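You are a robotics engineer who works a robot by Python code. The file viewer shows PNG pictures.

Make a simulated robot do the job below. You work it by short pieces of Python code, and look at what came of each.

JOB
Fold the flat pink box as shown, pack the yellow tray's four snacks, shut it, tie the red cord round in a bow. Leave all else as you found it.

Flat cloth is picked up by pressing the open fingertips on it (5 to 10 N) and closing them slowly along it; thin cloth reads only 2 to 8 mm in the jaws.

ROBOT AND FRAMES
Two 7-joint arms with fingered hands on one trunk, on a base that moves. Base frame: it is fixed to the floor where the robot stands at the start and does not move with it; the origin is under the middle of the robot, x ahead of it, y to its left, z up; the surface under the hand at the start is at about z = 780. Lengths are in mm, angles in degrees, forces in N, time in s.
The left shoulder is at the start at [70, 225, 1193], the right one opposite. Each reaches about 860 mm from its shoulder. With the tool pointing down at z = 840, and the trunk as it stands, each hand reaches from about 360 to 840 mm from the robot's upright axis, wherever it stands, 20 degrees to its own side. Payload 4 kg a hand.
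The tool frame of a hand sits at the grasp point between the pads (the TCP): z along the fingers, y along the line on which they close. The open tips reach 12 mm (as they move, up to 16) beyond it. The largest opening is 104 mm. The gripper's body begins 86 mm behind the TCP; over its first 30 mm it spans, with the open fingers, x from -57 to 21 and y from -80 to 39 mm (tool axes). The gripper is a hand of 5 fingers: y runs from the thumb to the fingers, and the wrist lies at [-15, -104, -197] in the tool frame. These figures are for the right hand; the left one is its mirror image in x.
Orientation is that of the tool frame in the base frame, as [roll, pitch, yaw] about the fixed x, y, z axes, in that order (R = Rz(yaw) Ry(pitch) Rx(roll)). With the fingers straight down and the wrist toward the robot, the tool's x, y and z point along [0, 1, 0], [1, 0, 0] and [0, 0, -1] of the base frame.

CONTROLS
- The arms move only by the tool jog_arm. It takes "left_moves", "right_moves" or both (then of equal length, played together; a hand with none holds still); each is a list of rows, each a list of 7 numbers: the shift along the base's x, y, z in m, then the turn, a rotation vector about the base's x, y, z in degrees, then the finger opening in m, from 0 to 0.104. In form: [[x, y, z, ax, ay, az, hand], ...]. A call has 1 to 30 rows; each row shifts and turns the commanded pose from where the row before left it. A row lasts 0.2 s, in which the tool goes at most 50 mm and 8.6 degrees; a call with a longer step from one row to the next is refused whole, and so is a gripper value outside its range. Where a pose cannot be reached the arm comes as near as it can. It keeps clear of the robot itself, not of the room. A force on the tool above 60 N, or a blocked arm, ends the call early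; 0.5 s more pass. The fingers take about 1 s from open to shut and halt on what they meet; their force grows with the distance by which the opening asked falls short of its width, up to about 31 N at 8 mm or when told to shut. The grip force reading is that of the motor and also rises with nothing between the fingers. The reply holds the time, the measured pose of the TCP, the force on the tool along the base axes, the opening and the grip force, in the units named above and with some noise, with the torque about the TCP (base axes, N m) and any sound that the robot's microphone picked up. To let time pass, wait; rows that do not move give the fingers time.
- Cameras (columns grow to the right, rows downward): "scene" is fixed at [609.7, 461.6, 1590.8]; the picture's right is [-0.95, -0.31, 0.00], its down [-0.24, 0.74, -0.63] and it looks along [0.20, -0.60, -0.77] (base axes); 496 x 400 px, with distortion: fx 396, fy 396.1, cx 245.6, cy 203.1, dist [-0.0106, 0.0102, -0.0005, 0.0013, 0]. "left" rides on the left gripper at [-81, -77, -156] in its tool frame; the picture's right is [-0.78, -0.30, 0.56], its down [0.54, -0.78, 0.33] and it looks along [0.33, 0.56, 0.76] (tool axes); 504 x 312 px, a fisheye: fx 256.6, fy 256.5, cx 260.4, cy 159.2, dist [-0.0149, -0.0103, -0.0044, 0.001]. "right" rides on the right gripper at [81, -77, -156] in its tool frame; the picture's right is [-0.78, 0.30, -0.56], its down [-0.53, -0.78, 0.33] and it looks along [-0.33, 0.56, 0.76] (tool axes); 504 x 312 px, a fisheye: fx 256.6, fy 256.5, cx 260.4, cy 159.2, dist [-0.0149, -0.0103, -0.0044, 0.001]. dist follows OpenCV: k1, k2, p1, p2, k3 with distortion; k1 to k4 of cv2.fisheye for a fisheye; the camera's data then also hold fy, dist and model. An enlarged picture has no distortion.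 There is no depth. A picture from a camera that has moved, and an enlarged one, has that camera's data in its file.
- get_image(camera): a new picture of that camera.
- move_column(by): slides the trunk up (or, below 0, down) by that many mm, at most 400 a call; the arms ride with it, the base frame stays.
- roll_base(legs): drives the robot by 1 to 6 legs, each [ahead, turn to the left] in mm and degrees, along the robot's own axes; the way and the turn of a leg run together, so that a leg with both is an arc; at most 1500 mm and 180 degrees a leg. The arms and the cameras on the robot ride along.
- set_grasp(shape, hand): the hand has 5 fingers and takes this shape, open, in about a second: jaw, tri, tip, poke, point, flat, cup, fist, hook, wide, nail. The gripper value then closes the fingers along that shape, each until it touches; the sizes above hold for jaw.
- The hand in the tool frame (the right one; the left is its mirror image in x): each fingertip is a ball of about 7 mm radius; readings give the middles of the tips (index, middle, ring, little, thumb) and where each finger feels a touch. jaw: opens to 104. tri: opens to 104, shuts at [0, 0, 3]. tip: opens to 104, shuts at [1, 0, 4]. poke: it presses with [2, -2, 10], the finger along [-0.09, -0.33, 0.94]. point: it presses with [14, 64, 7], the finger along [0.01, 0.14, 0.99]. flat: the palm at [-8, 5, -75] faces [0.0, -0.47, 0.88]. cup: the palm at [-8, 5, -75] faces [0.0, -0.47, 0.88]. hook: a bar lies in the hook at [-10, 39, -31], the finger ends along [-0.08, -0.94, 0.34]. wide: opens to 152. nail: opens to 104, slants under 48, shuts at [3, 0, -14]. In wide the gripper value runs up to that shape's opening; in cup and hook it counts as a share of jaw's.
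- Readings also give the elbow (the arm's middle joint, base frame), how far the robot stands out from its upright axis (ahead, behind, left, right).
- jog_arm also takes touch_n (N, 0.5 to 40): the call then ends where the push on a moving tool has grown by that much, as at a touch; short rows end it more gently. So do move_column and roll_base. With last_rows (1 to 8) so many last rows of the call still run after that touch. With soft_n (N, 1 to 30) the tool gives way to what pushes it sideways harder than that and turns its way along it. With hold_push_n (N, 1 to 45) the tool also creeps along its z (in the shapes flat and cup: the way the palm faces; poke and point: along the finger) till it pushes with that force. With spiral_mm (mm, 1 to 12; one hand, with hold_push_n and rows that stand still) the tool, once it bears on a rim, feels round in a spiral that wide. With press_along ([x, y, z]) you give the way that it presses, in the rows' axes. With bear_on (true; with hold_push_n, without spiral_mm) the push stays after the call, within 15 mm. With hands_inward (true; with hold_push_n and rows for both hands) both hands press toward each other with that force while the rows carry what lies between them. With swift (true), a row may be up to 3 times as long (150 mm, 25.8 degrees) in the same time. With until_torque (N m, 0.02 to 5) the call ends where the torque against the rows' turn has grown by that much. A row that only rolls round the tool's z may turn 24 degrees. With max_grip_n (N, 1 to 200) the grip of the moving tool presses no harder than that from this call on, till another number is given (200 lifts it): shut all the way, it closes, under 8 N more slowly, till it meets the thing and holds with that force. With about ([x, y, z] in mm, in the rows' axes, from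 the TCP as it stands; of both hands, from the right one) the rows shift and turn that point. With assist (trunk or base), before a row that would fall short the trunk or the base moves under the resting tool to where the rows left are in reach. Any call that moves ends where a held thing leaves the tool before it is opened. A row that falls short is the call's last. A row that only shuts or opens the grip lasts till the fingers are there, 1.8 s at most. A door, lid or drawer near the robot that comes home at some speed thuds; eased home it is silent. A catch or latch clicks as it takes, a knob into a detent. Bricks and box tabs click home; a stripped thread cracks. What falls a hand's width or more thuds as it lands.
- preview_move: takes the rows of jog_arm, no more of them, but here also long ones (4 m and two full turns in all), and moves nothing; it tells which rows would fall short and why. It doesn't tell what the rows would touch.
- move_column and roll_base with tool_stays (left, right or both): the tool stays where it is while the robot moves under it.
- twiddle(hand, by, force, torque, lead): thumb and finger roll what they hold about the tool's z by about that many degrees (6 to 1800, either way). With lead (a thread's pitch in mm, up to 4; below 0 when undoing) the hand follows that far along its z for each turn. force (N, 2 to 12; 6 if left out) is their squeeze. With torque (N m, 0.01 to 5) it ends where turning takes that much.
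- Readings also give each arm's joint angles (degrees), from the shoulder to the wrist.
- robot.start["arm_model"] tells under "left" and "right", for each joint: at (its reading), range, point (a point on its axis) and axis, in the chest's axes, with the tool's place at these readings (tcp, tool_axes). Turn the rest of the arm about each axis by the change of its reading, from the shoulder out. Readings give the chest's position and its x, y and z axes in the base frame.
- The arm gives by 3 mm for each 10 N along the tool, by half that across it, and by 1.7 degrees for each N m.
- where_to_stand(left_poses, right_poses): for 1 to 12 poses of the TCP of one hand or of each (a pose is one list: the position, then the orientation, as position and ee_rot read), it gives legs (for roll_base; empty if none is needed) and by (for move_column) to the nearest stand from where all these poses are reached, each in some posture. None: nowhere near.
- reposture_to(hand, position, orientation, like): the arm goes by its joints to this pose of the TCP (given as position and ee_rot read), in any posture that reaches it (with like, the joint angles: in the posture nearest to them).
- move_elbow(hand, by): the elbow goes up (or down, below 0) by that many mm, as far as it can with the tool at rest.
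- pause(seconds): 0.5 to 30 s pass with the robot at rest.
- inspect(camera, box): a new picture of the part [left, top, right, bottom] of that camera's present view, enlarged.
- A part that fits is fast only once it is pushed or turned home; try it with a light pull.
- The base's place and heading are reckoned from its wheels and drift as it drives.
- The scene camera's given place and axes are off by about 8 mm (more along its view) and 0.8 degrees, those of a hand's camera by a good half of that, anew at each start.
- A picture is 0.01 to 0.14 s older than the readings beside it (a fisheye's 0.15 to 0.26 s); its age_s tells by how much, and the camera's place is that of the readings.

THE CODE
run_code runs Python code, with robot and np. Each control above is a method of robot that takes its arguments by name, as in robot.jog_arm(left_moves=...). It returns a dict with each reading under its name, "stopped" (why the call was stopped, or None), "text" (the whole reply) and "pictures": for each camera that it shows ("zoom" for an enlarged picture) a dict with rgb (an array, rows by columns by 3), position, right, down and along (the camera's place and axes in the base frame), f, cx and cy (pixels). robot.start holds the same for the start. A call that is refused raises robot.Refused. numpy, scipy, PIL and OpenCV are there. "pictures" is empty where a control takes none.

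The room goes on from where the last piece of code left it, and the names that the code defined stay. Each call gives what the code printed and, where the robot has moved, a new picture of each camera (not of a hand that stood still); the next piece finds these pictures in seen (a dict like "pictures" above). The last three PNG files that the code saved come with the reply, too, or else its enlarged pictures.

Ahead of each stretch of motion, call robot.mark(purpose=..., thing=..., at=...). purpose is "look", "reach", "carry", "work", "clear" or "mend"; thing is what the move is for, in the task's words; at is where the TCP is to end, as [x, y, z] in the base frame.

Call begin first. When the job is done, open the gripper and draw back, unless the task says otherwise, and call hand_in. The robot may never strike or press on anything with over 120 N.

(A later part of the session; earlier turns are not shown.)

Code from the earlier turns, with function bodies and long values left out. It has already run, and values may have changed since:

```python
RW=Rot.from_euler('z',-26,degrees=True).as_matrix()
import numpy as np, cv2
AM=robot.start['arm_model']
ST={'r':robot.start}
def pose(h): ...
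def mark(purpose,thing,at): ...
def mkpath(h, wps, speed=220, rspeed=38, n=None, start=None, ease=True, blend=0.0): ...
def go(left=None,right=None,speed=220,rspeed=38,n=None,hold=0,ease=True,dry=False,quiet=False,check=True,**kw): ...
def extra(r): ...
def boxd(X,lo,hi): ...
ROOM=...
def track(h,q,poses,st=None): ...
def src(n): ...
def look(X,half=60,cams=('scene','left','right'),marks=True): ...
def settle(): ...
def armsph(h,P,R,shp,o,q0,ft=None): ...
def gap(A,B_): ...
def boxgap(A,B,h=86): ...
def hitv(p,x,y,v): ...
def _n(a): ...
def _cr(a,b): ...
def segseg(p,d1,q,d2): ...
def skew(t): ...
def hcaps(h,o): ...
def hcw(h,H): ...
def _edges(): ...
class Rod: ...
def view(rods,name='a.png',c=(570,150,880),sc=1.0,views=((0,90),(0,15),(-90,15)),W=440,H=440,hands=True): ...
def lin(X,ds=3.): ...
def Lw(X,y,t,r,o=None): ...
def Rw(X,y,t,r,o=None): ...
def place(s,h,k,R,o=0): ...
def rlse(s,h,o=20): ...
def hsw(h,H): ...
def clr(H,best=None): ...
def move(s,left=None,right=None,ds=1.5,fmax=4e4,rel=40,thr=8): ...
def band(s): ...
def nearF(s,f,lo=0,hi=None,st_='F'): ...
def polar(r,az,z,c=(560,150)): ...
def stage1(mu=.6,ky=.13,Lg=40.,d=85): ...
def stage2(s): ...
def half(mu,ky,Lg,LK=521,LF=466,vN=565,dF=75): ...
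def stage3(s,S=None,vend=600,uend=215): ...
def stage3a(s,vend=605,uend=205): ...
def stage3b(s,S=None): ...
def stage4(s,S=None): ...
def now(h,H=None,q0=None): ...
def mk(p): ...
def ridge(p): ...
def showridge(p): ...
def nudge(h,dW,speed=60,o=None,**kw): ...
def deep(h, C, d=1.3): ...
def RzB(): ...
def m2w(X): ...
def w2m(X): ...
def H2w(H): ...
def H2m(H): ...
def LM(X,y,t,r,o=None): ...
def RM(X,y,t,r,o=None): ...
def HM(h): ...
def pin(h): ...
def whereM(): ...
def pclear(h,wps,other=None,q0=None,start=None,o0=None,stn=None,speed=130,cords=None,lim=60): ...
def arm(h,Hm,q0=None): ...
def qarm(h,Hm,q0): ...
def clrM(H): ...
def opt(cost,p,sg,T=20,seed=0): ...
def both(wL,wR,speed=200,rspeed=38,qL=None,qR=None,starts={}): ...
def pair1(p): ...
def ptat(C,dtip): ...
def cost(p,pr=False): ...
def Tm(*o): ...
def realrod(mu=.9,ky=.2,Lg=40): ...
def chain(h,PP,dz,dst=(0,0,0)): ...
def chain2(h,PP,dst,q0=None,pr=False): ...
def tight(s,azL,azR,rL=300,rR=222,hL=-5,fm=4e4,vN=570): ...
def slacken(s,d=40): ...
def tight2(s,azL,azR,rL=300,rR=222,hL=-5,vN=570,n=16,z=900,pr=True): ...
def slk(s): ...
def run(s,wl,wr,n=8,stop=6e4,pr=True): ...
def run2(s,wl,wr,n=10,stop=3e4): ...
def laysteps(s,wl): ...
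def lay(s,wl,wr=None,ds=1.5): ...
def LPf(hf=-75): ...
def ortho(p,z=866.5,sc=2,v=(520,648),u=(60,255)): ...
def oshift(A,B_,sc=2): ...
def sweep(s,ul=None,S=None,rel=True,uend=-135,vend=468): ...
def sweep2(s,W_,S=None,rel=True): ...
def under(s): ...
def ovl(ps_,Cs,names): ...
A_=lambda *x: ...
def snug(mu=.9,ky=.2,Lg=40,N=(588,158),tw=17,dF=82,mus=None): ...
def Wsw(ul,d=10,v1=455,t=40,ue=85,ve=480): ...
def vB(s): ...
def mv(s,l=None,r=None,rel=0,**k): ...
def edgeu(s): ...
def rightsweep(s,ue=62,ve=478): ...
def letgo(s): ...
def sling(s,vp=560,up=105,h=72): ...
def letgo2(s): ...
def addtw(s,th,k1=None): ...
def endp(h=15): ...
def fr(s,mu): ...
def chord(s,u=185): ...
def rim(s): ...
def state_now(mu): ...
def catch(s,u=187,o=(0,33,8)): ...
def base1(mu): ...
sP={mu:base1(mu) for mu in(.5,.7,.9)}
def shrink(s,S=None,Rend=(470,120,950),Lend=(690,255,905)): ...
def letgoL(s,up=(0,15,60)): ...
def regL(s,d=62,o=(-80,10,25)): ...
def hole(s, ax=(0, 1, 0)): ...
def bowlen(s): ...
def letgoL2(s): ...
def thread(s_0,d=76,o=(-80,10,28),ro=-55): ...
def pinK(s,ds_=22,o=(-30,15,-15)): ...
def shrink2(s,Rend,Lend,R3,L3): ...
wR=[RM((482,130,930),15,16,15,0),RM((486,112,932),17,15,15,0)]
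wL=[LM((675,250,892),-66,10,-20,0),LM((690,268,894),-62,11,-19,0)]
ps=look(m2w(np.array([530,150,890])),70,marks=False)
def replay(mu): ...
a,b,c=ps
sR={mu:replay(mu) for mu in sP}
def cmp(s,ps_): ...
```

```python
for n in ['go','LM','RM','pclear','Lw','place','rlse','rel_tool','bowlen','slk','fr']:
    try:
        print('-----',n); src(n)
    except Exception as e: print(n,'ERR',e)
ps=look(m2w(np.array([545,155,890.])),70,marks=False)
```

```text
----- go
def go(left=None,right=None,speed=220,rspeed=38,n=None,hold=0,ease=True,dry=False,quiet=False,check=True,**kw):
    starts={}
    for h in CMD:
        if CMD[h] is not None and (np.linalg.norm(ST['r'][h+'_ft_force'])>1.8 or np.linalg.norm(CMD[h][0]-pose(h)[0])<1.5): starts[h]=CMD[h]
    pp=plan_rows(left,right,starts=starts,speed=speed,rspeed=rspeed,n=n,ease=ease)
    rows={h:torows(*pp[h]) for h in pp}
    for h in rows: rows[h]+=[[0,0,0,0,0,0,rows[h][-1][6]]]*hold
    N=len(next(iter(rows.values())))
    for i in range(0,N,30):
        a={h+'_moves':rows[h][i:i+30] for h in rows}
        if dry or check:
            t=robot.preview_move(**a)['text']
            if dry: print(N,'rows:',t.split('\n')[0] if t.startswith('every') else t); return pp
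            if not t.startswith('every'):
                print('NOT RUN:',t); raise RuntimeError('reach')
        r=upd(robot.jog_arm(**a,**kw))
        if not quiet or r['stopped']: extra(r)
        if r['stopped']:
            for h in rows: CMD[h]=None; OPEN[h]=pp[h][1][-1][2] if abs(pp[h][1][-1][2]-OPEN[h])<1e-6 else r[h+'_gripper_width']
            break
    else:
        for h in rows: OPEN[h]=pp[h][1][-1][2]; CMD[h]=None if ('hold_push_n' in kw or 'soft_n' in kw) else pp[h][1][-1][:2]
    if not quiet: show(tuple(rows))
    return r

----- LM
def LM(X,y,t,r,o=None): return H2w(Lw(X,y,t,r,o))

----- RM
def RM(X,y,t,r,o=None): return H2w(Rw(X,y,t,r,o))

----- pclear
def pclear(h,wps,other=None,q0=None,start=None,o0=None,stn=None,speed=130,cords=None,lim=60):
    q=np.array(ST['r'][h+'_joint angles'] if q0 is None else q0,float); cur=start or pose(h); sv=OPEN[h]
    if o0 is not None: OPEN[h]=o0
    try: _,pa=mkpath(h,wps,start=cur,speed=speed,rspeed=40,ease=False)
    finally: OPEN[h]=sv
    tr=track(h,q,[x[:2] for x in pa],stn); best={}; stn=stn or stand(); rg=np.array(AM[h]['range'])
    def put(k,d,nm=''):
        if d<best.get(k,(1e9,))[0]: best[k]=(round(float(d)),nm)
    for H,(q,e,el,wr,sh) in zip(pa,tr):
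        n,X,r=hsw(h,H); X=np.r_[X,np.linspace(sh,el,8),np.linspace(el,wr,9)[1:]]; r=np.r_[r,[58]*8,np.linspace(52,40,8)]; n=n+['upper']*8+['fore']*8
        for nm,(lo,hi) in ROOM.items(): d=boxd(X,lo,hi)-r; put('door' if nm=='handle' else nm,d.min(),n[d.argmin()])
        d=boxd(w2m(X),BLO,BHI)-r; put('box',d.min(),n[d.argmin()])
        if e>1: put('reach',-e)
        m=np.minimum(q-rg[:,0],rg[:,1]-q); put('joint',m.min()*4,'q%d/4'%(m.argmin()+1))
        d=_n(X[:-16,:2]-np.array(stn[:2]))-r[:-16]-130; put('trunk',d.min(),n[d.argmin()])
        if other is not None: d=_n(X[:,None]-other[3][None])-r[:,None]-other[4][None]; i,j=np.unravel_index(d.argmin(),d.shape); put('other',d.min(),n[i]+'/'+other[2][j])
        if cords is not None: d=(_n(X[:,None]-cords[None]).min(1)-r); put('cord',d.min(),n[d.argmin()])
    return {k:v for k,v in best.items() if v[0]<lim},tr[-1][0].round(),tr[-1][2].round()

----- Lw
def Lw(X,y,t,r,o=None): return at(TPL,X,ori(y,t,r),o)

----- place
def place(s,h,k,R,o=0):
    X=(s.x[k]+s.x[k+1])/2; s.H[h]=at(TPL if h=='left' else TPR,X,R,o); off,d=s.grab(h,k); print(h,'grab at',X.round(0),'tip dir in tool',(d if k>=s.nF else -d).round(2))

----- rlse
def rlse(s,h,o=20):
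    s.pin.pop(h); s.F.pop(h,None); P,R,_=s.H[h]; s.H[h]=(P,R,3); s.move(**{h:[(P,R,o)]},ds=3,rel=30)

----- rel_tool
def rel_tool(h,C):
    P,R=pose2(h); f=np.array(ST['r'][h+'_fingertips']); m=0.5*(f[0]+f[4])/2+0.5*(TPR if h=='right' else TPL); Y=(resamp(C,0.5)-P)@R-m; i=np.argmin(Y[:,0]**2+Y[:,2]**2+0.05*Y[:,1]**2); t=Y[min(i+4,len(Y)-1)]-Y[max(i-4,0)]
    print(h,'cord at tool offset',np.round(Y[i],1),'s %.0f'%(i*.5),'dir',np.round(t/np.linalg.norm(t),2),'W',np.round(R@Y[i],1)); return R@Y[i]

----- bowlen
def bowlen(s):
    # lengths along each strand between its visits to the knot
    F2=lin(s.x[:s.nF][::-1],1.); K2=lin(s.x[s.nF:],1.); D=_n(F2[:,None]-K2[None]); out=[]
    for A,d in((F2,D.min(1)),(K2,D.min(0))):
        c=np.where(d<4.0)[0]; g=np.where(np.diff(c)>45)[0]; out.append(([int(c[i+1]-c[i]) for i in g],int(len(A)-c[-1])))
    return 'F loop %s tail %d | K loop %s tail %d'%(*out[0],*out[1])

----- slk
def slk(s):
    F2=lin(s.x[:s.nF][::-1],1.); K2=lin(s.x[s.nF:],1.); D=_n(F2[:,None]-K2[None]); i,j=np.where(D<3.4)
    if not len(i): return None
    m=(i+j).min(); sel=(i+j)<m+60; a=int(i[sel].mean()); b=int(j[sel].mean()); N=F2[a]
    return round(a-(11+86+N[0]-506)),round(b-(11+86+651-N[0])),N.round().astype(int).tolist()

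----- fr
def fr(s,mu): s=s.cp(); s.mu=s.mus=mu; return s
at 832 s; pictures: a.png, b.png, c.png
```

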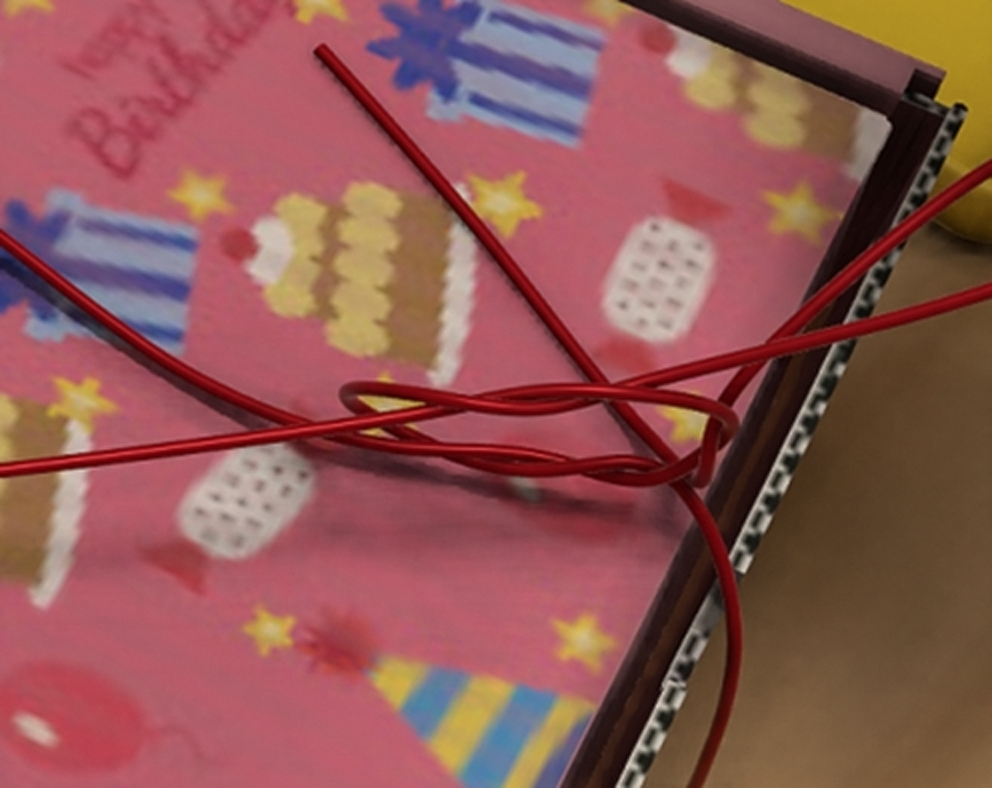

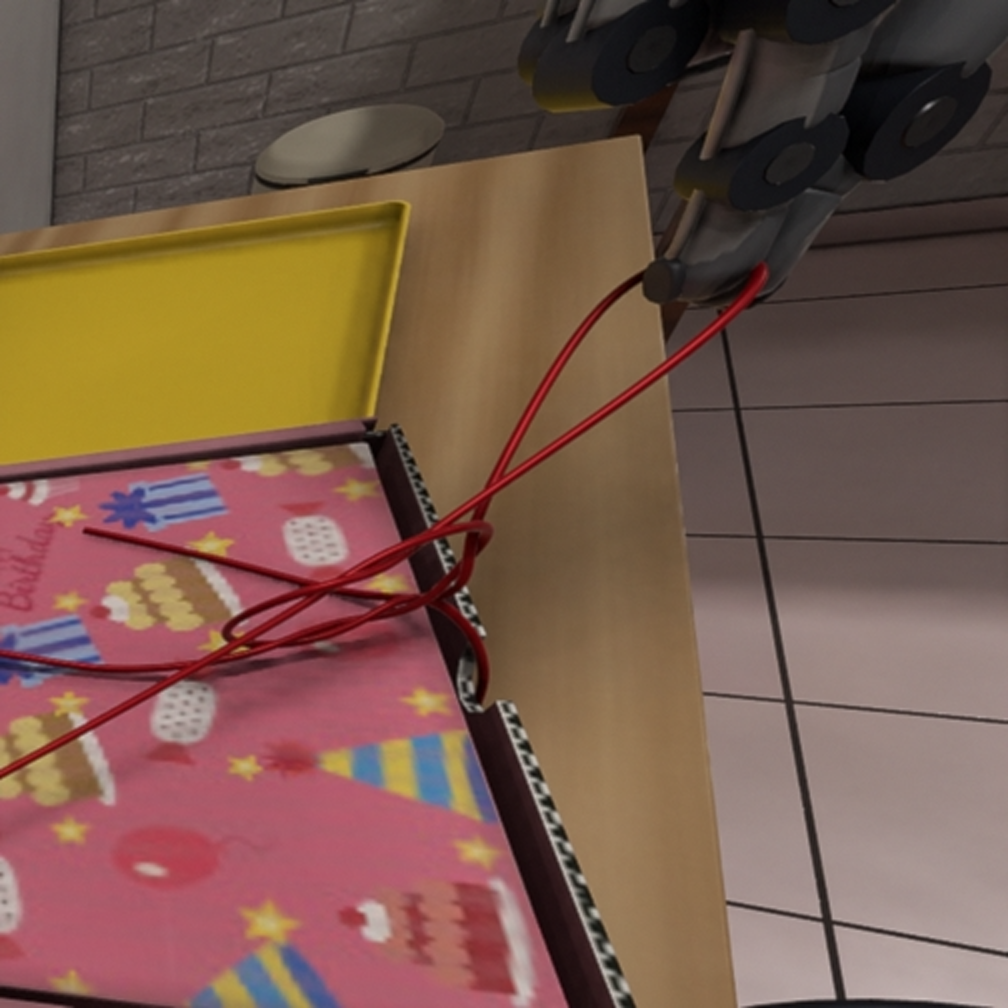

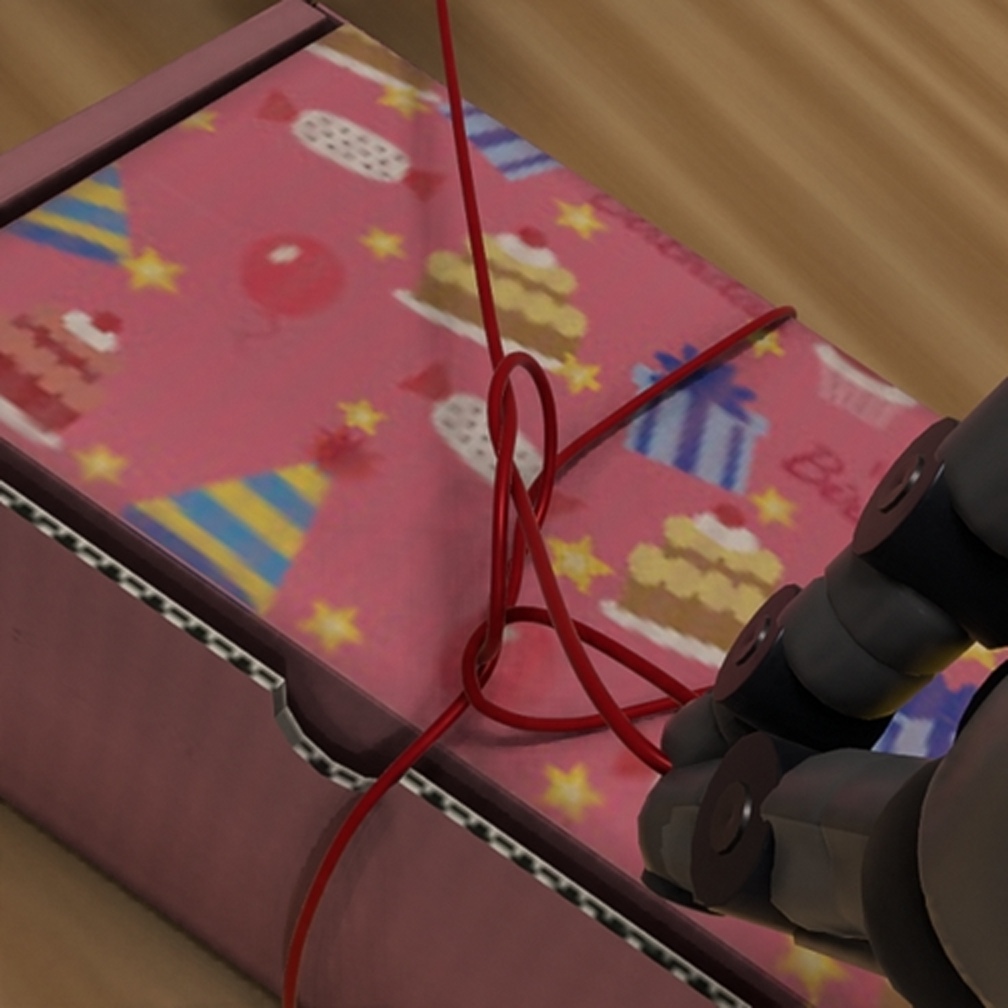

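```python
import time
t0=time.time()
PA=[((630,300,915),-45,10,-18),((530,305,915),-20,10,-15),((455,255,890),0,15,-15),((440,225,850),10,20,-15)]
s0=sR[.7]
print(hole(s0),bowlen(s0),slk(s0))
s1=mv(s0,l=[((705,285,895),-58,12,-18)],r=[((490,95,935),18,14,15)],rel=20)
print(hole(s1),bowlen(s1),slk(s1),time.time()-t0)
view([s0,s1],'a.png',c=(570,170,880),sc=1.4)
```

```text
[ 12.6 537.  894.  150.2] F loop [131] tail 108 | K loop [] tail 189 (3, 19, [546, 147, 880])
[  9.5 542.  896.  147.1] F loop [165] tail 97 | K loop [] tail 212 (3, 18, [547, 144, 885]) 0.7634050846099854
at 832 s; pictures: a.png
```

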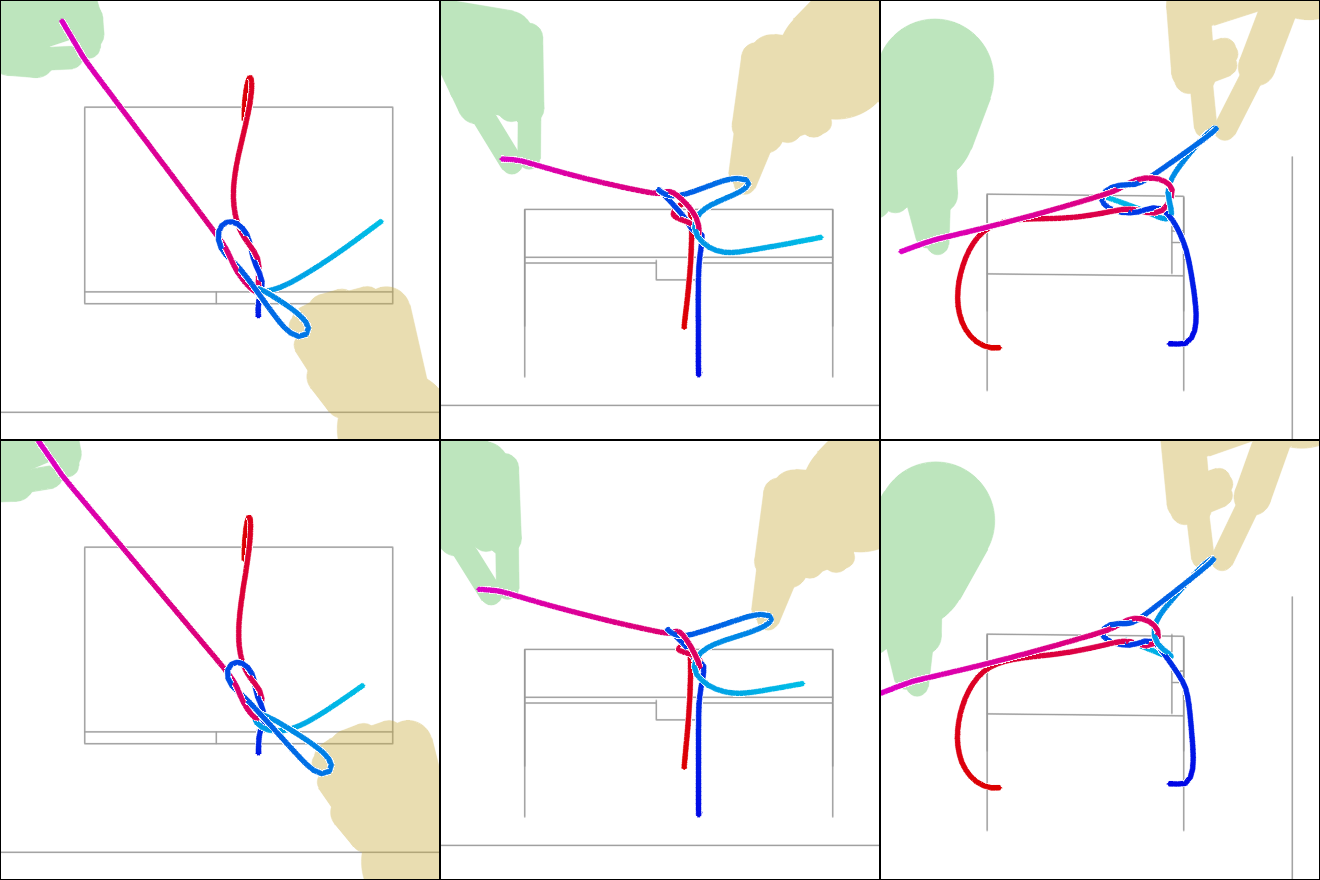

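```python
t0=time.time()
RES={}
for mu in (.5,.7,.9):
  for opt in (0,1):
    s=sR[mu]
    if opt: s=mv(s,l=[((705,285,895),-58,12,-18)],r=[((490,95,935),18,14,15)],rel=20)
    a=mv(s,l=PA,rel=30); b=letgoL(a)
    k=b.idx('K',76)
    print(mu,opt,'ring',hole(s),'laid',hole(a),'free',hole(b),bowlen(b),slk(b),'K76',b.x[k].round(),'tip',b.x[-1].round(),'%.0fs'%(time.time()-t0))
    RES[mu,opt]=(s,a,b)
view([RES[.7,0][1],RES[.7,0][2],RES[.7,1][2]],'a.png',c=(530,170,860),sc=1.4)
```

```text
0.5 0 ring [ 12.4 544.  892.  153.4] laid [ 11.3 529.  884.  147.1] free [ 12.1 529.  885.  146.3] F loop [136] tail 102 | K loop [] tail 190 (3, 18, [543, 140, 870]) K76 [489. 219. 846.] tip [447. 228. 781.] 4s
0.5 1 ring [  9.3 548.  893.  150.3] laid [ 11.  546.  882.  139.3] free [ 12.1 547.  882.  137.5] F loop [165] tail 91 | K loop [] tail 209 (3, 18, [546, 133, 869]) K76 [489. 214. 845.] tip [447. 225. 781.] 10s
0.7 0 ring [ 12.6 537.  894.  150.2] laid [ 10.3 526.  885.  147.3] free [ 11.1 527.  886.  147.4] F loop [135] tail 106 | K loop [] tail 191 (4, 17, [543, 141, 872]) K76 [489. 223. 846.] tip [447. 229. 781.] 15s
0.7 1 ring [  9.5 542.  896.  147.1] laid [  8.5 542.  886.  142.1] free [  9.4 545.  885.  141.4] F loop [169] tail 93 | K loop [] tail 210 (4, 17, [546, 133, 875]) K76 [489. 219. 846.] tip [447. 226. 781.] 20s
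0.9 0 ring [ 13.7 536.  896.  148.8] laid [  2.3 513.  872.  134.8] free [  8.7 521.  886.  144.8] F loop [134] tail 108 | K loop [] tail 191 (10, 12, [537, 136, 869]) K76 [490. 224. 847.] tip [450. 230. 781.] 24s
0.9 1 ring [  9.8 544.  899.  149.1] laid [  7.7 539.  882.  135.8] free [  8.2 539.  882.  135.4] F loop [163] tail 98 | K loop [] tail 211 (9, 13, [540, 128, 873]) K76 [489. 219. 847.] tip [449. 227. 781.] 29s
at 832 s; pictures: a.png
```

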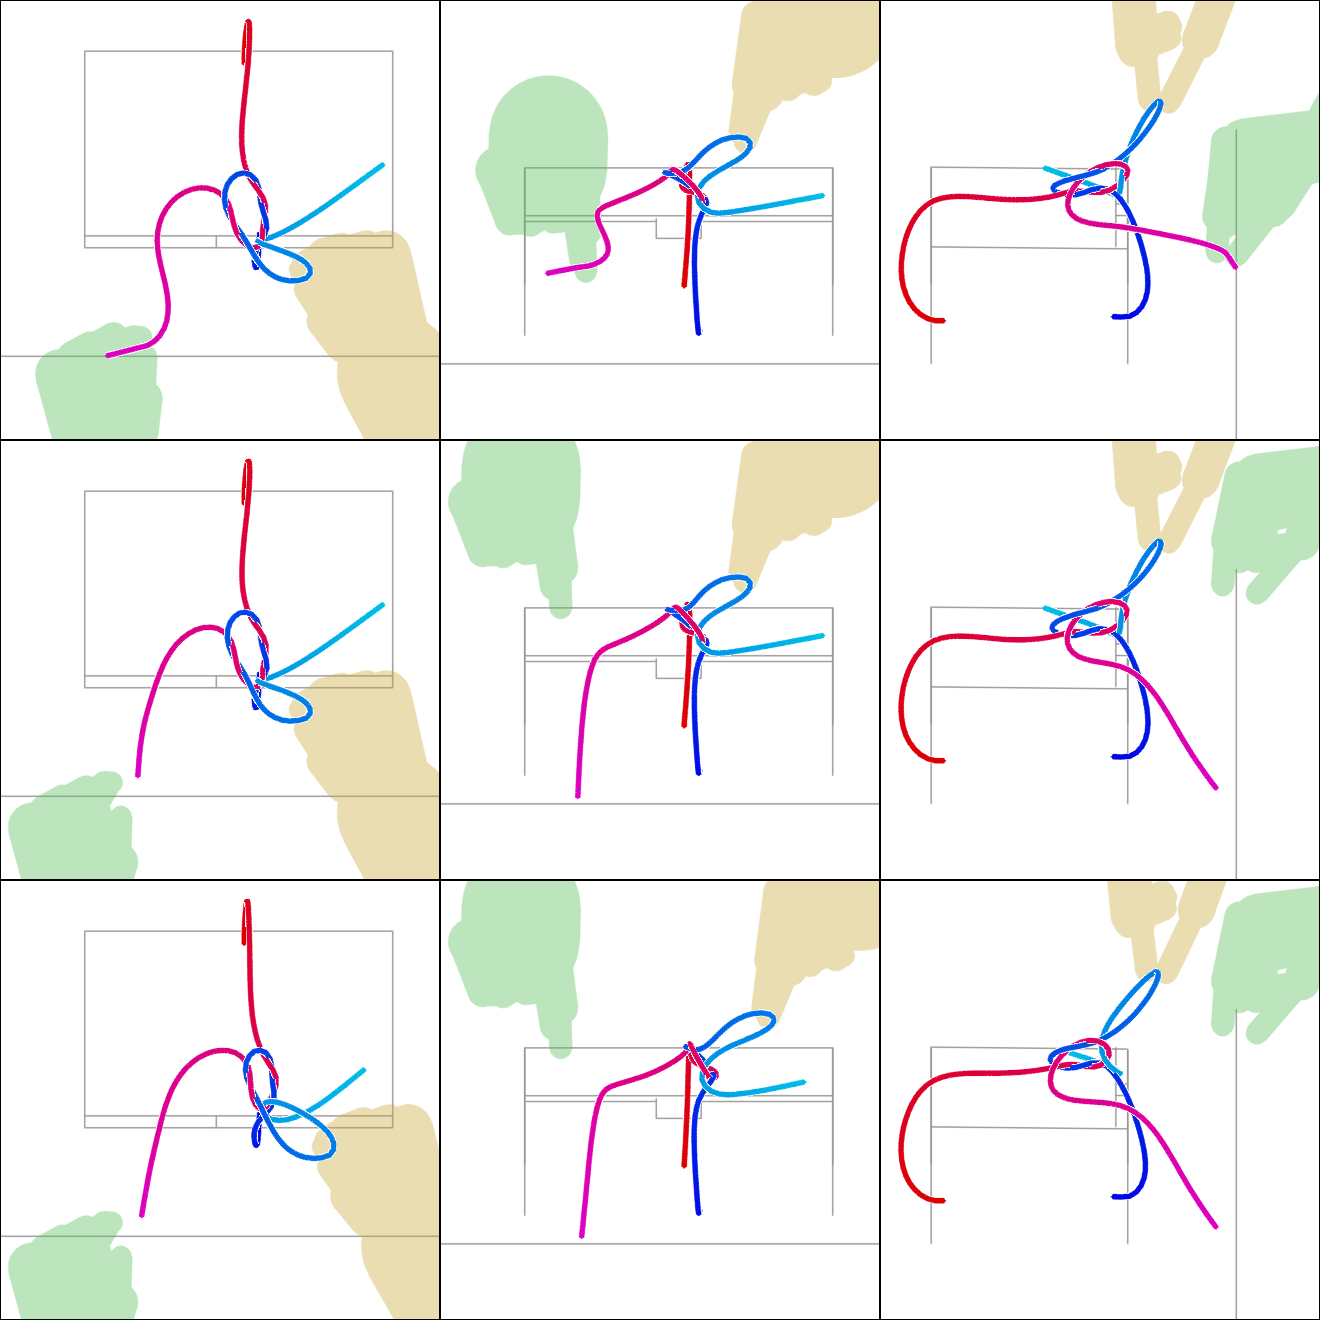

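```python
t0=time.time()
RE2={}
for mu in (.5,.7,.9):
  for opt in (0,1):
    try:
        b=RES[mu,opt][2]
        c=thread(b); d=letgoL2(c)
        print(mu,opt,'threaded',bowlen(c),'| free',bowlen(d),hole(d),'%.0fs'%(time.time()-t0))
        RE2[mu,opt]=(c,d)
    except Exception as e: print(mu,opt,'ERR',e)
view([RE2[.7,0][0],RE2[.7,1][0],RE2[.7,1][1]],'a.png',c=(540,160,870),sc=1.6)
```

```text
moved [ 0.1  0.3 -0.1]
left grab at [487. 220. 843.] tip dir in tool [-0.84 -0.32  0.44]
tip [535. 176. 874.] [  1. -10.  -7.] [ 10.9 529.  883.  148.3]
[545.  96. 868.]
0.5 0 threaded F loop [136, 48] tail 46 | K loop [179] tail 1 | free F loop [136, 46] tail 46 | K loop [135] tail 1 [ 13.2 543.  883.  148.1] 4s
moved [ 0.1  0.3 -0.1]
left grab at [487. 214. 843.] tip dir in tool [-0.83 -0.34  0.44]
tip [553. 176. 870.] [  1. -10.  -7.] [ 11.1 543.  882.  142.1]
[543.  86. 868.]
0.5 1 threaded F loop [164] tail 88 | K loop [] tail 205 | free F loop [164] tail 88 | K loop [149] tail 49 [ 12.3 545.  882.  139. ] 8s
moved [ 0.1  0.3 -0.1]
left grab at [487. 224. 844.] tip dir in tool [-0.84 -0.31  0.44]
tip [533. 176. 875.] [  1. -10.  -7.] [ 10.2 527.  884.  148. ]
[529. 139. 873.]
0.7 0 threaded F loop [130] tail 103 | K loop [139] tail 1 | free F loop [130] tail 102 | K loop [165] tail 2 [ 15.7 536.  887.  140.7] 13s
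moved [ 0.1  0.4 -0. ]
left grab at [487. 219. 844.] tip dir in tool [-0.85 -0.3   0.43]
tip [551. 176. 874.] [  1. -10.  -7.] [  9.1 544.  884.  144.1]
[543.  89. 868.]
0.7 1 threaded F loop [167] tail 92 | K loop [144] tail 58 | free F loop [167] tail 92 | K loop [157] tail 44 [ 11.6 548.  881.  138.2] 17s
moved [ 0.1  0.3 -0. ]
left grab at [488. 225. 845.] tip dir in tool [-0.84 -0.32  0.43]
tip [528. 176. 872.] [  1. -10.  -7.] [  2.9 521.  889.  157.4]
[524. 105. 869.]
0.9 0 threaded F loop [132] tail 68 | K loop [134, 50] tail 1 | free F loop [133] tail 107 | K loop [133] tail 54 [  7.6 518.  882.  143.7] 20s
moved [ 0.   0.3 -0. ]
left grab at [487. 220. 844.] tip dir in tool [-0.85 -0.29  0.43]
tip [543. 176. 871.] [  1. -10.  -7.] [  7.8 539.  880.  137. ]
[550. 130. 868.]
0.9 1 threaded F loop [148] tail 100 | K loop [171] tail 1 | free F loop [156] tail 101 | K loop [196] tail 1 [ 11.6 541.  881.  127. ] 23s
at 832 s; pictures: a.png
```

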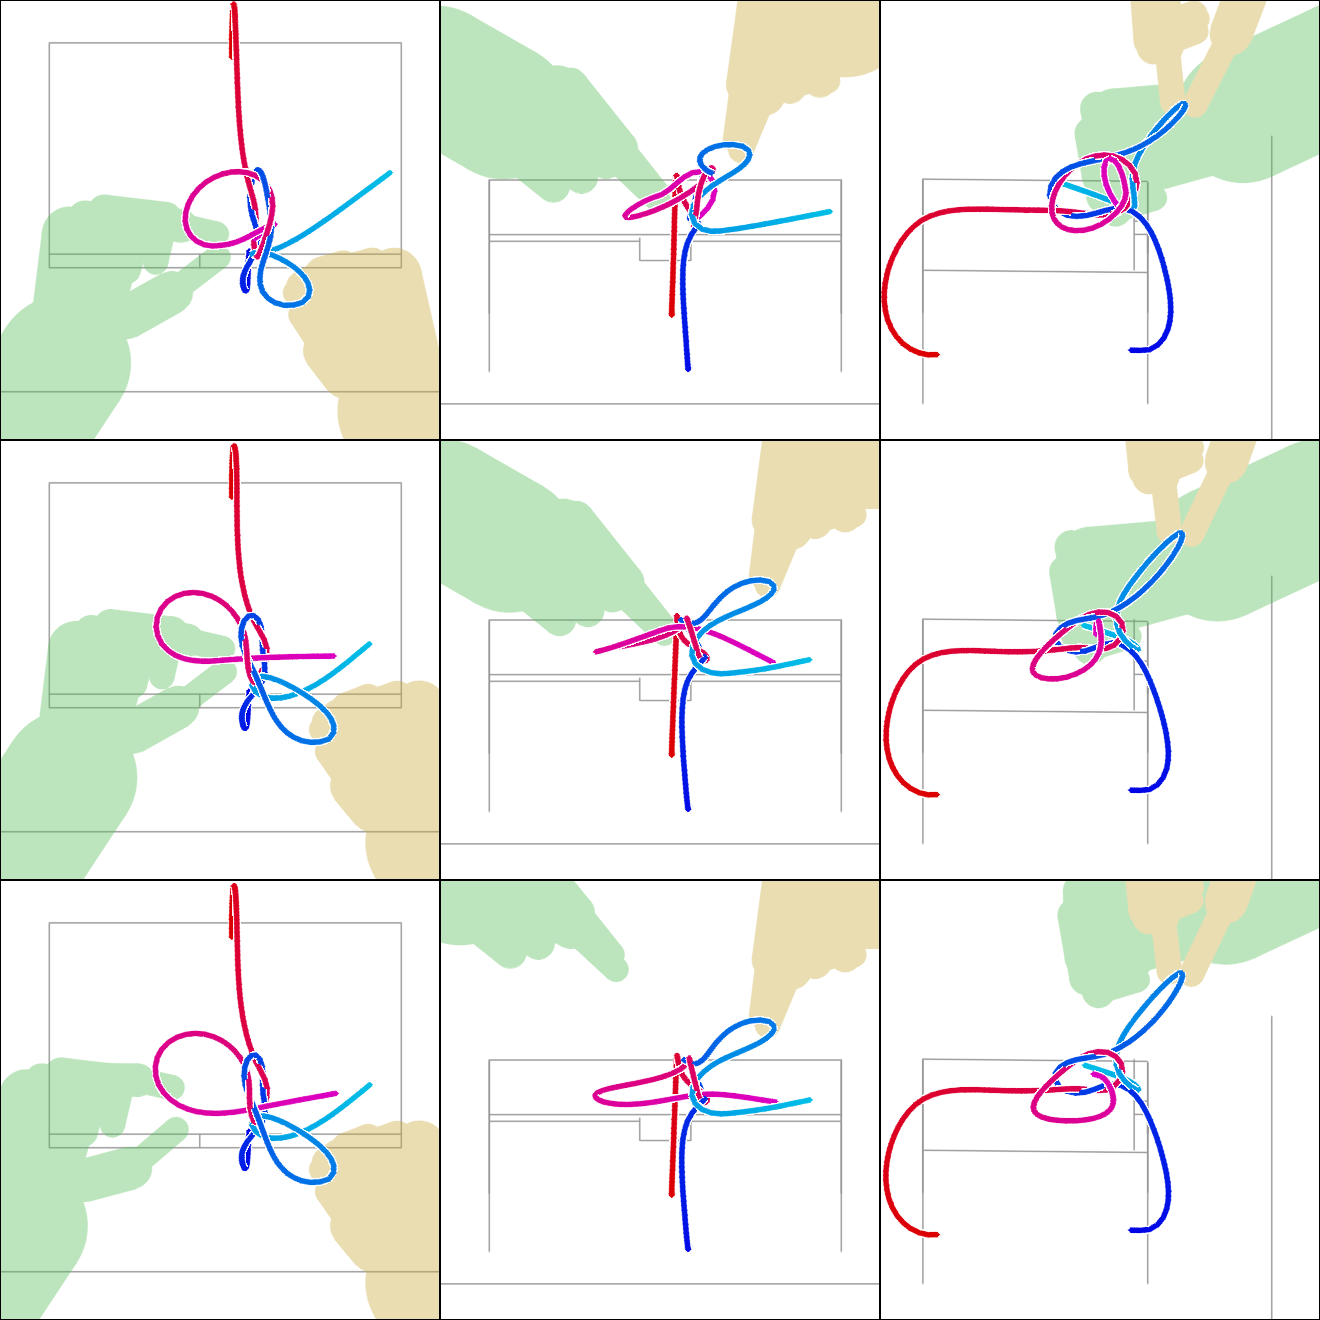

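```python
wl=[LM((705,285,895),-58,12,-18)]; wr=[RM((490,95,935),18,14,15)]
print(pclear('left',wl,other=now('right')))
print(pclear('right',wr,other=now('left')))
go(wl,wr,speed=30,dry=True)
wl2=wl+[LM(*w) for w in PA]
print(pclear('left',wl2,other=now('right')))
src('both')
```

```text
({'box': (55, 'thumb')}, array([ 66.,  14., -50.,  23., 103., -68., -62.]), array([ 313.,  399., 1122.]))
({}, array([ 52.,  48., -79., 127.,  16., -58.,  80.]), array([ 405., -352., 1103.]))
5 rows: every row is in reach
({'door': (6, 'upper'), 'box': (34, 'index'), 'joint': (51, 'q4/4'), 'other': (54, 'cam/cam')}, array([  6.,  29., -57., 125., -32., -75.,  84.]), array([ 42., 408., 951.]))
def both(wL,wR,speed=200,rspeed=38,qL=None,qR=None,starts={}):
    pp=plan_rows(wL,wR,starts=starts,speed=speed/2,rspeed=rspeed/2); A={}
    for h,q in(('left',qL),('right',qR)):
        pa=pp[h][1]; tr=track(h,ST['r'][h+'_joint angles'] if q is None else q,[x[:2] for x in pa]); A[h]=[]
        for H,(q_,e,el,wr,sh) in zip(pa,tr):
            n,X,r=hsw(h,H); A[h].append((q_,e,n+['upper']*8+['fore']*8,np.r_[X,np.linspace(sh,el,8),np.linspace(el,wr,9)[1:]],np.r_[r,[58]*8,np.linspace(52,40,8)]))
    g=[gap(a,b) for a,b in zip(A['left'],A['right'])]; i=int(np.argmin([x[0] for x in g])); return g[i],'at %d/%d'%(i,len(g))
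at 832 s; pictures: scene
```

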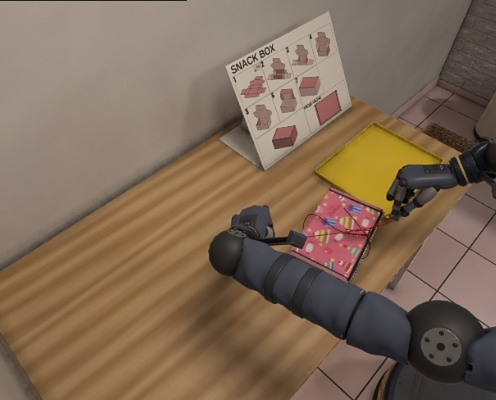

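```python
src('track'); 
def elb(h,wps,q0=None,start=None,every=3,stn=None):
    q=np.array(ST['r'][h+'_joint angles'] if q0 is None else q0,float); cur=start or pose(h)
    _,pa=mkpath(h,wps,start=cur,speed=130,rspeed=40,ease=False)
    tr=track(h,q,[x[:2] for x in pa],stn)
    for i,(H,(q,e,el,wr,sh)) in enumerate(zip(pa,tr)):
        X=np.r_[np.linspace(sh,el,8),np.linspace(el,wr,9)[1:]]; r=np.r_[[58]*8,np.linspace(52,40,8)]
        d=(boxd(X,*ROOM['handle'])-r).min()
        if i%every==0 or i==len(pa)-1: print(i,w2m(H[0]).round(),'el',el.round(),'q',q.round(),'door %.0f'%d,'e %.1f'%e)
elb('left',wl2,every=2)
print(ST['r']['left_elbow'],RW.T@np.array(ST['r']['left_elbow']),ROOM)
```

```text
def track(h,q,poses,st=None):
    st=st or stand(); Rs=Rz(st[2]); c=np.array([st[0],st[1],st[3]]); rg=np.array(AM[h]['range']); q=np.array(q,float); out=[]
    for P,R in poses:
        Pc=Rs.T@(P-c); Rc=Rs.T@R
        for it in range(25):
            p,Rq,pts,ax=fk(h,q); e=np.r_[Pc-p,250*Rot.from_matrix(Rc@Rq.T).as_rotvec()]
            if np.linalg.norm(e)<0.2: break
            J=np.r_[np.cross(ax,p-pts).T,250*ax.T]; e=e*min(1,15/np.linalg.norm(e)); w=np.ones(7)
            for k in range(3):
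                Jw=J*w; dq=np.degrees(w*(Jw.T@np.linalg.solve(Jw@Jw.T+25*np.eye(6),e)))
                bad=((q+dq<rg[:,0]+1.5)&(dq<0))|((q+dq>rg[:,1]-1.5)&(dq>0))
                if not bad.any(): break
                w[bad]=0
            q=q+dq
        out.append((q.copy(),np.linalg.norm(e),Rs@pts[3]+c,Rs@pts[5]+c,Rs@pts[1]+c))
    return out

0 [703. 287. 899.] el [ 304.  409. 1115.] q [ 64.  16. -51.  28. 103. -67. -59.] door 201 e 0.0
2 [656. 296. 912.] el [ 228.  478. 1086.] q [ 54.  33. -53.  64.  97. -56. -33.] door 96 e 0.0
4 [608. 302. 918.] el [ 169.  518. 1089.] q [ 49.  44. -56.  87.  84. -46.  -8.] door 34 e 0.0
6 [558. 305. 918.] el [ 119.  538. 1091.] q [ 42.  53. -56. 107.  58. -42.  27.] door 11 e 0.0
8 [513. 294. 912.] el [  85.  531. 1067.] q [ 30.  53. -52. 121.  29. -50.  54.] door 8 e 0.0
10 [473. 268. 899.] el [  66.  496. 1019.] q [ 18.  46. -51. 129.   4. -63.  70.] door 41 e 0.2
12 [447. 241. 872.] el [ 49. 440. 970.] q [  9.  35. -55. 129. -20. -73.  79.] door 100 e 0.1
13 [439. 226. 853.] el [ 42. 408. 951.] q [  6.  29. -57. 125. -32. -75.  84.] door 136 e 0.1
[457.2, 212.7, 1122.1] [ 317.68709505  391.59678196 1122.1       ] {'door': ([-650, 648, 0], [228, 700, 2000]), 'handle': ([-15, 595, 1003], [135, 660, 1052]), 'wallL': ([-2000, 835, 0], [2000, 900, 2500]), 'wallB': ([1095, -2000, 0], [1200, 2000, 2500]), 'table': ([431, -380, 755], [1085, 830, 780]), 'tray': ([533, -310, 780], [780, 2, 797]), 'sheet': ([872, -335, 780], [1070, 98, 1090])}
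at 832 s; pictures: none, as the robot has not moved
```

```python
CAND={'b':[((640,292,915),-35,10,-8),((545,295,915),-3,10,-3),((460,255,890),12,15,-5),((440,225,850),12,20,-10)],
'c':[((640,285,915),-35,12,-8),((545,280,920),-3,15,0),((465,250,895),12,18,-3),((440,225,850),12,20,-10)],
'd':[((640,285,910),-35,20,-8),((545,285,910),-3,25,0),((465,250,890),12,25,-3),((440,225,850),12,22,-10)]}
for k,P in CAND.items():
    print(k,pclear('left',wl+[LM(*w) for w in P],other=now('right'),lim=90))
    for mu in (.5,.7,.9):
        a=mv(RES[mu,1][0],l=P,rel=30); b=letgoL(a); kk=b.idx('K',76)
        print('   ',mu,'laid',hole(a),'free',hole(b),bowlen(b),slk(b),'K76',b.x[kk].round(),'tip',b.x[-1].round())
```

```text
b ({'door': (27, 'upper'), 'table': (62, 'thumb'), 'box': (31, 'index'), 'joint': (63, 'q4/4'), 'trunk': (83, 'wrist'), 'other': (22, 'cam/cam')}, array([ 20.,  31., -72., 123., -28., -88.,  91.]), array([101., 432., 971.]))
    0.5 laid [ 11.3 546.  882.  138.3] free [ 12.2 547.  882.  137.2] F loop [166] tail 91 | K loop [] tail 209 (3, 18, [546, 133, 869]) K76 [488. 212. 846.] tip [447. 224. 781.]
    0.7 laid [  8.8 545.  885.  142.1] free [  9.8 545.  885.  140.8] F loop [170] tail 93 | K loop [] tail 209 (4, 17, [546, 133, 875]) K76 [489. 217. 847.] tip [448. 226. 781.]
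    0.9 laid [  7.8 540.  882.  135.5] free [  8.2 538.  882.  135.4] F loop [163] tail 98 | K loop [] tail 210 (9, 13, [540, 128, 872]) K76 [489. 217. 847.] tip [449. 226. 781.]
c ({'door': (32, 'upper'), 'table': (62, 'thumb'), 'box': (34, 'index'), 'joint': (67, 'q4/4'), 'trunk': (83, 'wrist'), 'other': (20, 'cam/cam')}, array([ 16.,  30., -69., 123., -30., -86.,  88.]), array([ 89., 423., 963.]))
    0.5 laid [ 11.8 546.  882.  137. ] free [ 12.4 547.  882.  136.2] F loop [165] tail 89 | K loop [] tail 208 (3, 19, [547, 133, 869]) K76 [488. 209. 845.] tip [447. 223. 781.]
    0.7 laid [  9.2 545.  885.  141.2] free [ 10.  545.  885.  140.2] F loop [170] tail 93 | K loop [] tail 208 (4, 17, [546, 132, 874]) K76 [489. 214. 847.] tip [449. 225. 781.]
    0.9 laid [  7.9 538.  882.  135.2] free [  8.4 536.  882.  134.6] F loop [163] tail 98 | K loop [] tail 210 (9, 13, [540, 127, 872]) K76 [489. 215. 847.] tip [449. 225. 781.]
d ({'door': (32, 'upper'), 'table': (62, 'thumb'), 'box': (27, 'thumb'), 'joint': (73, 'q4/4'), 'trunk': (78, 'wrist'), 'other': (40, 'cam/cam')}, array([ -2.,  21., -51., 123., -40., -75.,  73.]), array([ 18., 355., 930.]))
    0.5 laid [ 11.9 546.  882.  137. ] free [ 12.5 547.  882.  136.3] F loop [165] tail 89 | K loop [] tail 207 (3, 19, [547, 133, 869]) K76 [488. 209. 845.] tip [448. 223. 781.]
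    0.7 laid [  9.3 545.  885.  141.2] free [ 10.1 545.  885.  140.2] F loop [170] tail 93 | K loop [] tail 208 (4, 17, [546, 132, 874]) K76 [489. 214. 847.] tip [449. 225. 781.]
    0.9 laid [  7.9 539.  882.  135.8] free [  8.4 539.  882.  136.1] F loop [163] tail 98 | K loop [] tail 210 (9, 13, [540, 128, 873]) K76 [489. 215. 847.] tip [450. 225. 781.]
at 832 s; pictures: none, as the robot has not moved
```

```python
print(AM['left']['range'])
CAND['e']=[((640,280,905),-35,25,-8),((545,265,910),0,30,3),((468,245,890),12,28,0),((440,225,850),12,22,-10)]
CAND['f']=[((640,270,910),-35,20,-5),((545,255,920),0,25,5),((468,238,895),12,25,0),((440,222,850),10,22,-10)]
for k in 'ef':
    P=CAND[k]
    print(k,pclear('left',wl+[LM(*w) for w in P],other=now('right'),lim=90))
    for mu in (.5,.7,.9):
        a=mv(RES[mu,1][0],l=P,rel=30); b=letgoL(a); kk=b.idx('K',76)
        print('   ',mu,'laid',hole(a),'free',hole(b),bowlen(b),slk(b),'K76',b.x[kk].round(),'tip',b.x[-1].round())
NX=[((435,240,885),0,20,-10),((470,225,890),-50,10,15),((487,219,844),-80,10,28),((470,245,880),-50,10,0),((510,252,905),-15,10,-35),((544,220,896),0,10,-55),((544,160,890),0,10,-45)]
elb('left',wl+[LM(*w) for w in CAND['e']+NX],every=2)
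```

```text
[[-66.0, 170.0], [-23.0, 147.0], [-147.0, 147.0], [2.0, 144.0], [-164.0, 164.0], [-115.0, 115.0], [-172.0, 172.0]]
e ({'door': (37, 'upper'), 'table': (62, 'thumb'), 'box': (26, 'thumb'), 'joint': (81, 'q4/4'), 'trunk': (78, 'wrist'), 'other': (46, 'cam/cam')}, array([-11.,  12., -41., 123., -42., -66.,  63.]), array([-17., 299., 922.]))
    0.5 laid [ 12.2 546.  882.  135.8] free [ 12.7 548.  882.  135.4] F loop [165] tail 88 | K loop [] tail 207 (3, 19, [547, 132, 869]) K76 [488. 207. 845.] tip [448. 223. 781.]
    0.7 laid [  9.7 544.  885.  140. ] free [ 10.3 543.  885.  138.6] F loop [171] tail 93 | K loop [] tail 207 (4, 17, [546, 132, 873]) K76 [489. 211. 846.] tip [449. 223. 781.]
    0.9 laid [  8.1 538.  882.  135.2] free [  8.6 538.  882.  136. ] F loop [163] tail 98 | K loop [] tail 208 (9, 13, [540, 128, 872]) K76 [489. 213. 847.] tip [450. 224. 781.]
f ({'door': (43, 'upper'), 'table': (62, 'thumb'), 'box': (33, 'thumb'), 'joint': (78, 'q4/4'), 'trunk': (79, 'wrist'), 'other': (29, 'cam/cam')}, array([  3.,  24., -55., 123., -37., -76.,  76.]), array([ 34., 379., 937.]))
    0.5 laid [ 12.4 545.  882.  135.6] free [ 12.9 547.  882.  135.1] F loop [166] tail 86 | K loop [] tail 206 (3, 19, [547, 131, 869]) K76 [488. 203. 845.] tip [447. 220. 781.]
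    0.7 laid [ 10.2 543.  885.  138.7] free [ 11.  546.  884.  138.3] F loop [170] tail 93 | K loop [] tail 206 (4, 18, [546, 131, 872]) K76 [488. 207. 846.] tip [448. 220. 781.]
    0.9 laid [  8.2 537.  882.  134.9] free [  8.7 537.  882.  135.2] F loop [163] tail 98 | K loop [] tail 208 (9, 13, [540, 128, 872]) K76 [489. 210. 847.] tip [449. 221. 781.]
0 [703. 286. 899.] el [ 299.  414. 1110.] q [ 63.  17. -51.  31. 103. -66. -58.] door 193 e 0.0
2 [669. 283. 904.] el [ 205.  482. 1068.] q [ 49.  35. -53.  72.  91. -41. -30.] door 76 e 0.0
4 [633. 280. 909.] el [ 145.  499. 1046.] q [ 37.  42. -51.  95.  49. -29.  13.] door 38 e 0.0
6 [592. 273. 911.] el [102. 447. 982.] q [ 19.  33. -37. 111.   8. -46.  36.] door 92 e 0.0
8 [551. 266. 913.] el [ 73. 378. 939.] q [  9.  22. -36. 119. -21. -61.  44.] door 168 e 0.0
10 [503. 255. 903.] el [ 41. 332. 922.] q [  1.  15. -39. 122. -37. -68.  49.] door 217 e 0.0
12 [460. 240. 883.] el [  8. 301. 918.] q [ -6.  11. -42. 124. -46. -71.  56.] door 245 e 0.2
14 [438. 231. 864.] el [-16. 318. 925.] q [-10.  15. -40. 126. -36. -66.  59.] door 230 e 0.0
16 [439. 239. 889.] el [  3. 384. 942.] q [ -4.  26. -39. 132. -16. -65.  48.] door 162 e 0.0
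18 [449. 234. 891.] el [ 35. 425. 960.] q [  5.  32. -42. 131.  -4. -63.  37.] door 117 e 0.0
20 [459. 230. 892.] el [ 70. 457. 984.] q [ 14.  37. -47. 128.   8. -61.  25.] door 81 e 0.0
22 [469. 225. 893.] el [ 105.  478. 1008.] q [ 24.  40. -53. 125.  21. -60.  11.] door 59 e 0.0
24 [477. 222. 872.] el [ 108.  496. 1028.] q [ 28.  43. -59. 120.  29. -46.  -5.] door 41 e 0.1
26 [485. 219. 850.] el [ 122.  512. 1051.] q [ 35.  46. -68. 113.  41. -33. -25.] door 25 e 0.0
28 [480. 228. 860.] el [ 114.  513. 1050.] q [ 33.  47. -64. 115.  43. -37. -15.] door 24 e 0.0
30 [474. 238. 874.] el [ 106.  513. 1048.] q [ 31.  47. -58. 118.  44. -44.  -1.] door 24 e 0.0
32 [475. 246. 886.] el [  98.  514. 1046.] q [ 29.  48. -53. 118.  46. -47.  12.] door 23 e 0.0
34 [488. 249. 894.] el [  87.  510. 1039.] q [ 25.  48. -47. 116.  48. -44.  22.] door 27 e 0.0
36 [501. 252. 902.] el [  76.  503. 1028.] q [ 21.  46. -42. 115.  48. -42.  34.] door 34 e 0.0
38 [516. 250. 906.] el [  66.  487. 1009.] q [ 16.  43. -36. 113.  46. -40.  45.] door 50 e 0.0
40 [537. 230. 900.] el [ 58. 446. 974.] q [ 10.  35. -31. 109.  41. -33.  53.] door 94 e 0.1
42 [544. 189. 895.] el [ 74. 394. 946.] q [ 10.  24. -31. 108.  27. -39.  57.] door 151 e 0.0
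43 [544. 163. 892.] el [ 89. 369. 937.] q [ 11.  19. -32. 108.  19. -45.  58.] door 177 e 0.0
at 832 s; pictures: none, as the robot has not moved
```

```python
mark('work','red cord: draw the knot smaller',m2w(np.array([705,285,895.])))
go(wl,wr,speed=35,rspeed=10,max_grip_n=4); settle(); whereM()
ps=look(m2w(np.array([545,150,890.])),70,marks=False)
for mu in sR: sR[mu]=RES[mu,1][0]
cmp(sR[.7],ps)
```

```text
L [665.  328.6 899.5] ytr [-42.9  12.  -18. ] F [-0.2 -0.1  0.3] w 0.1 g 3.9 el [ 306  404 1117] q [ 64  16 -50  27 102 -68 -60]
R [503.   86.2 937.8] ytr [32.8 14.2 14.9] F [ 0.2  0.2 -0.8] w 0.0 g 3.9 el [ 403 -352 1103] q [ 52  48 -79 128  15 -58  80]
L pinch(M) [704.2 285.1 895.9] ytr [-58.  12. -18.]
R pinch(M) [488.   95.5 934.4] ytr [18. 14. 15.]
at 834 s; pictures: scene, right, left, a.png, b.png, c.png
```

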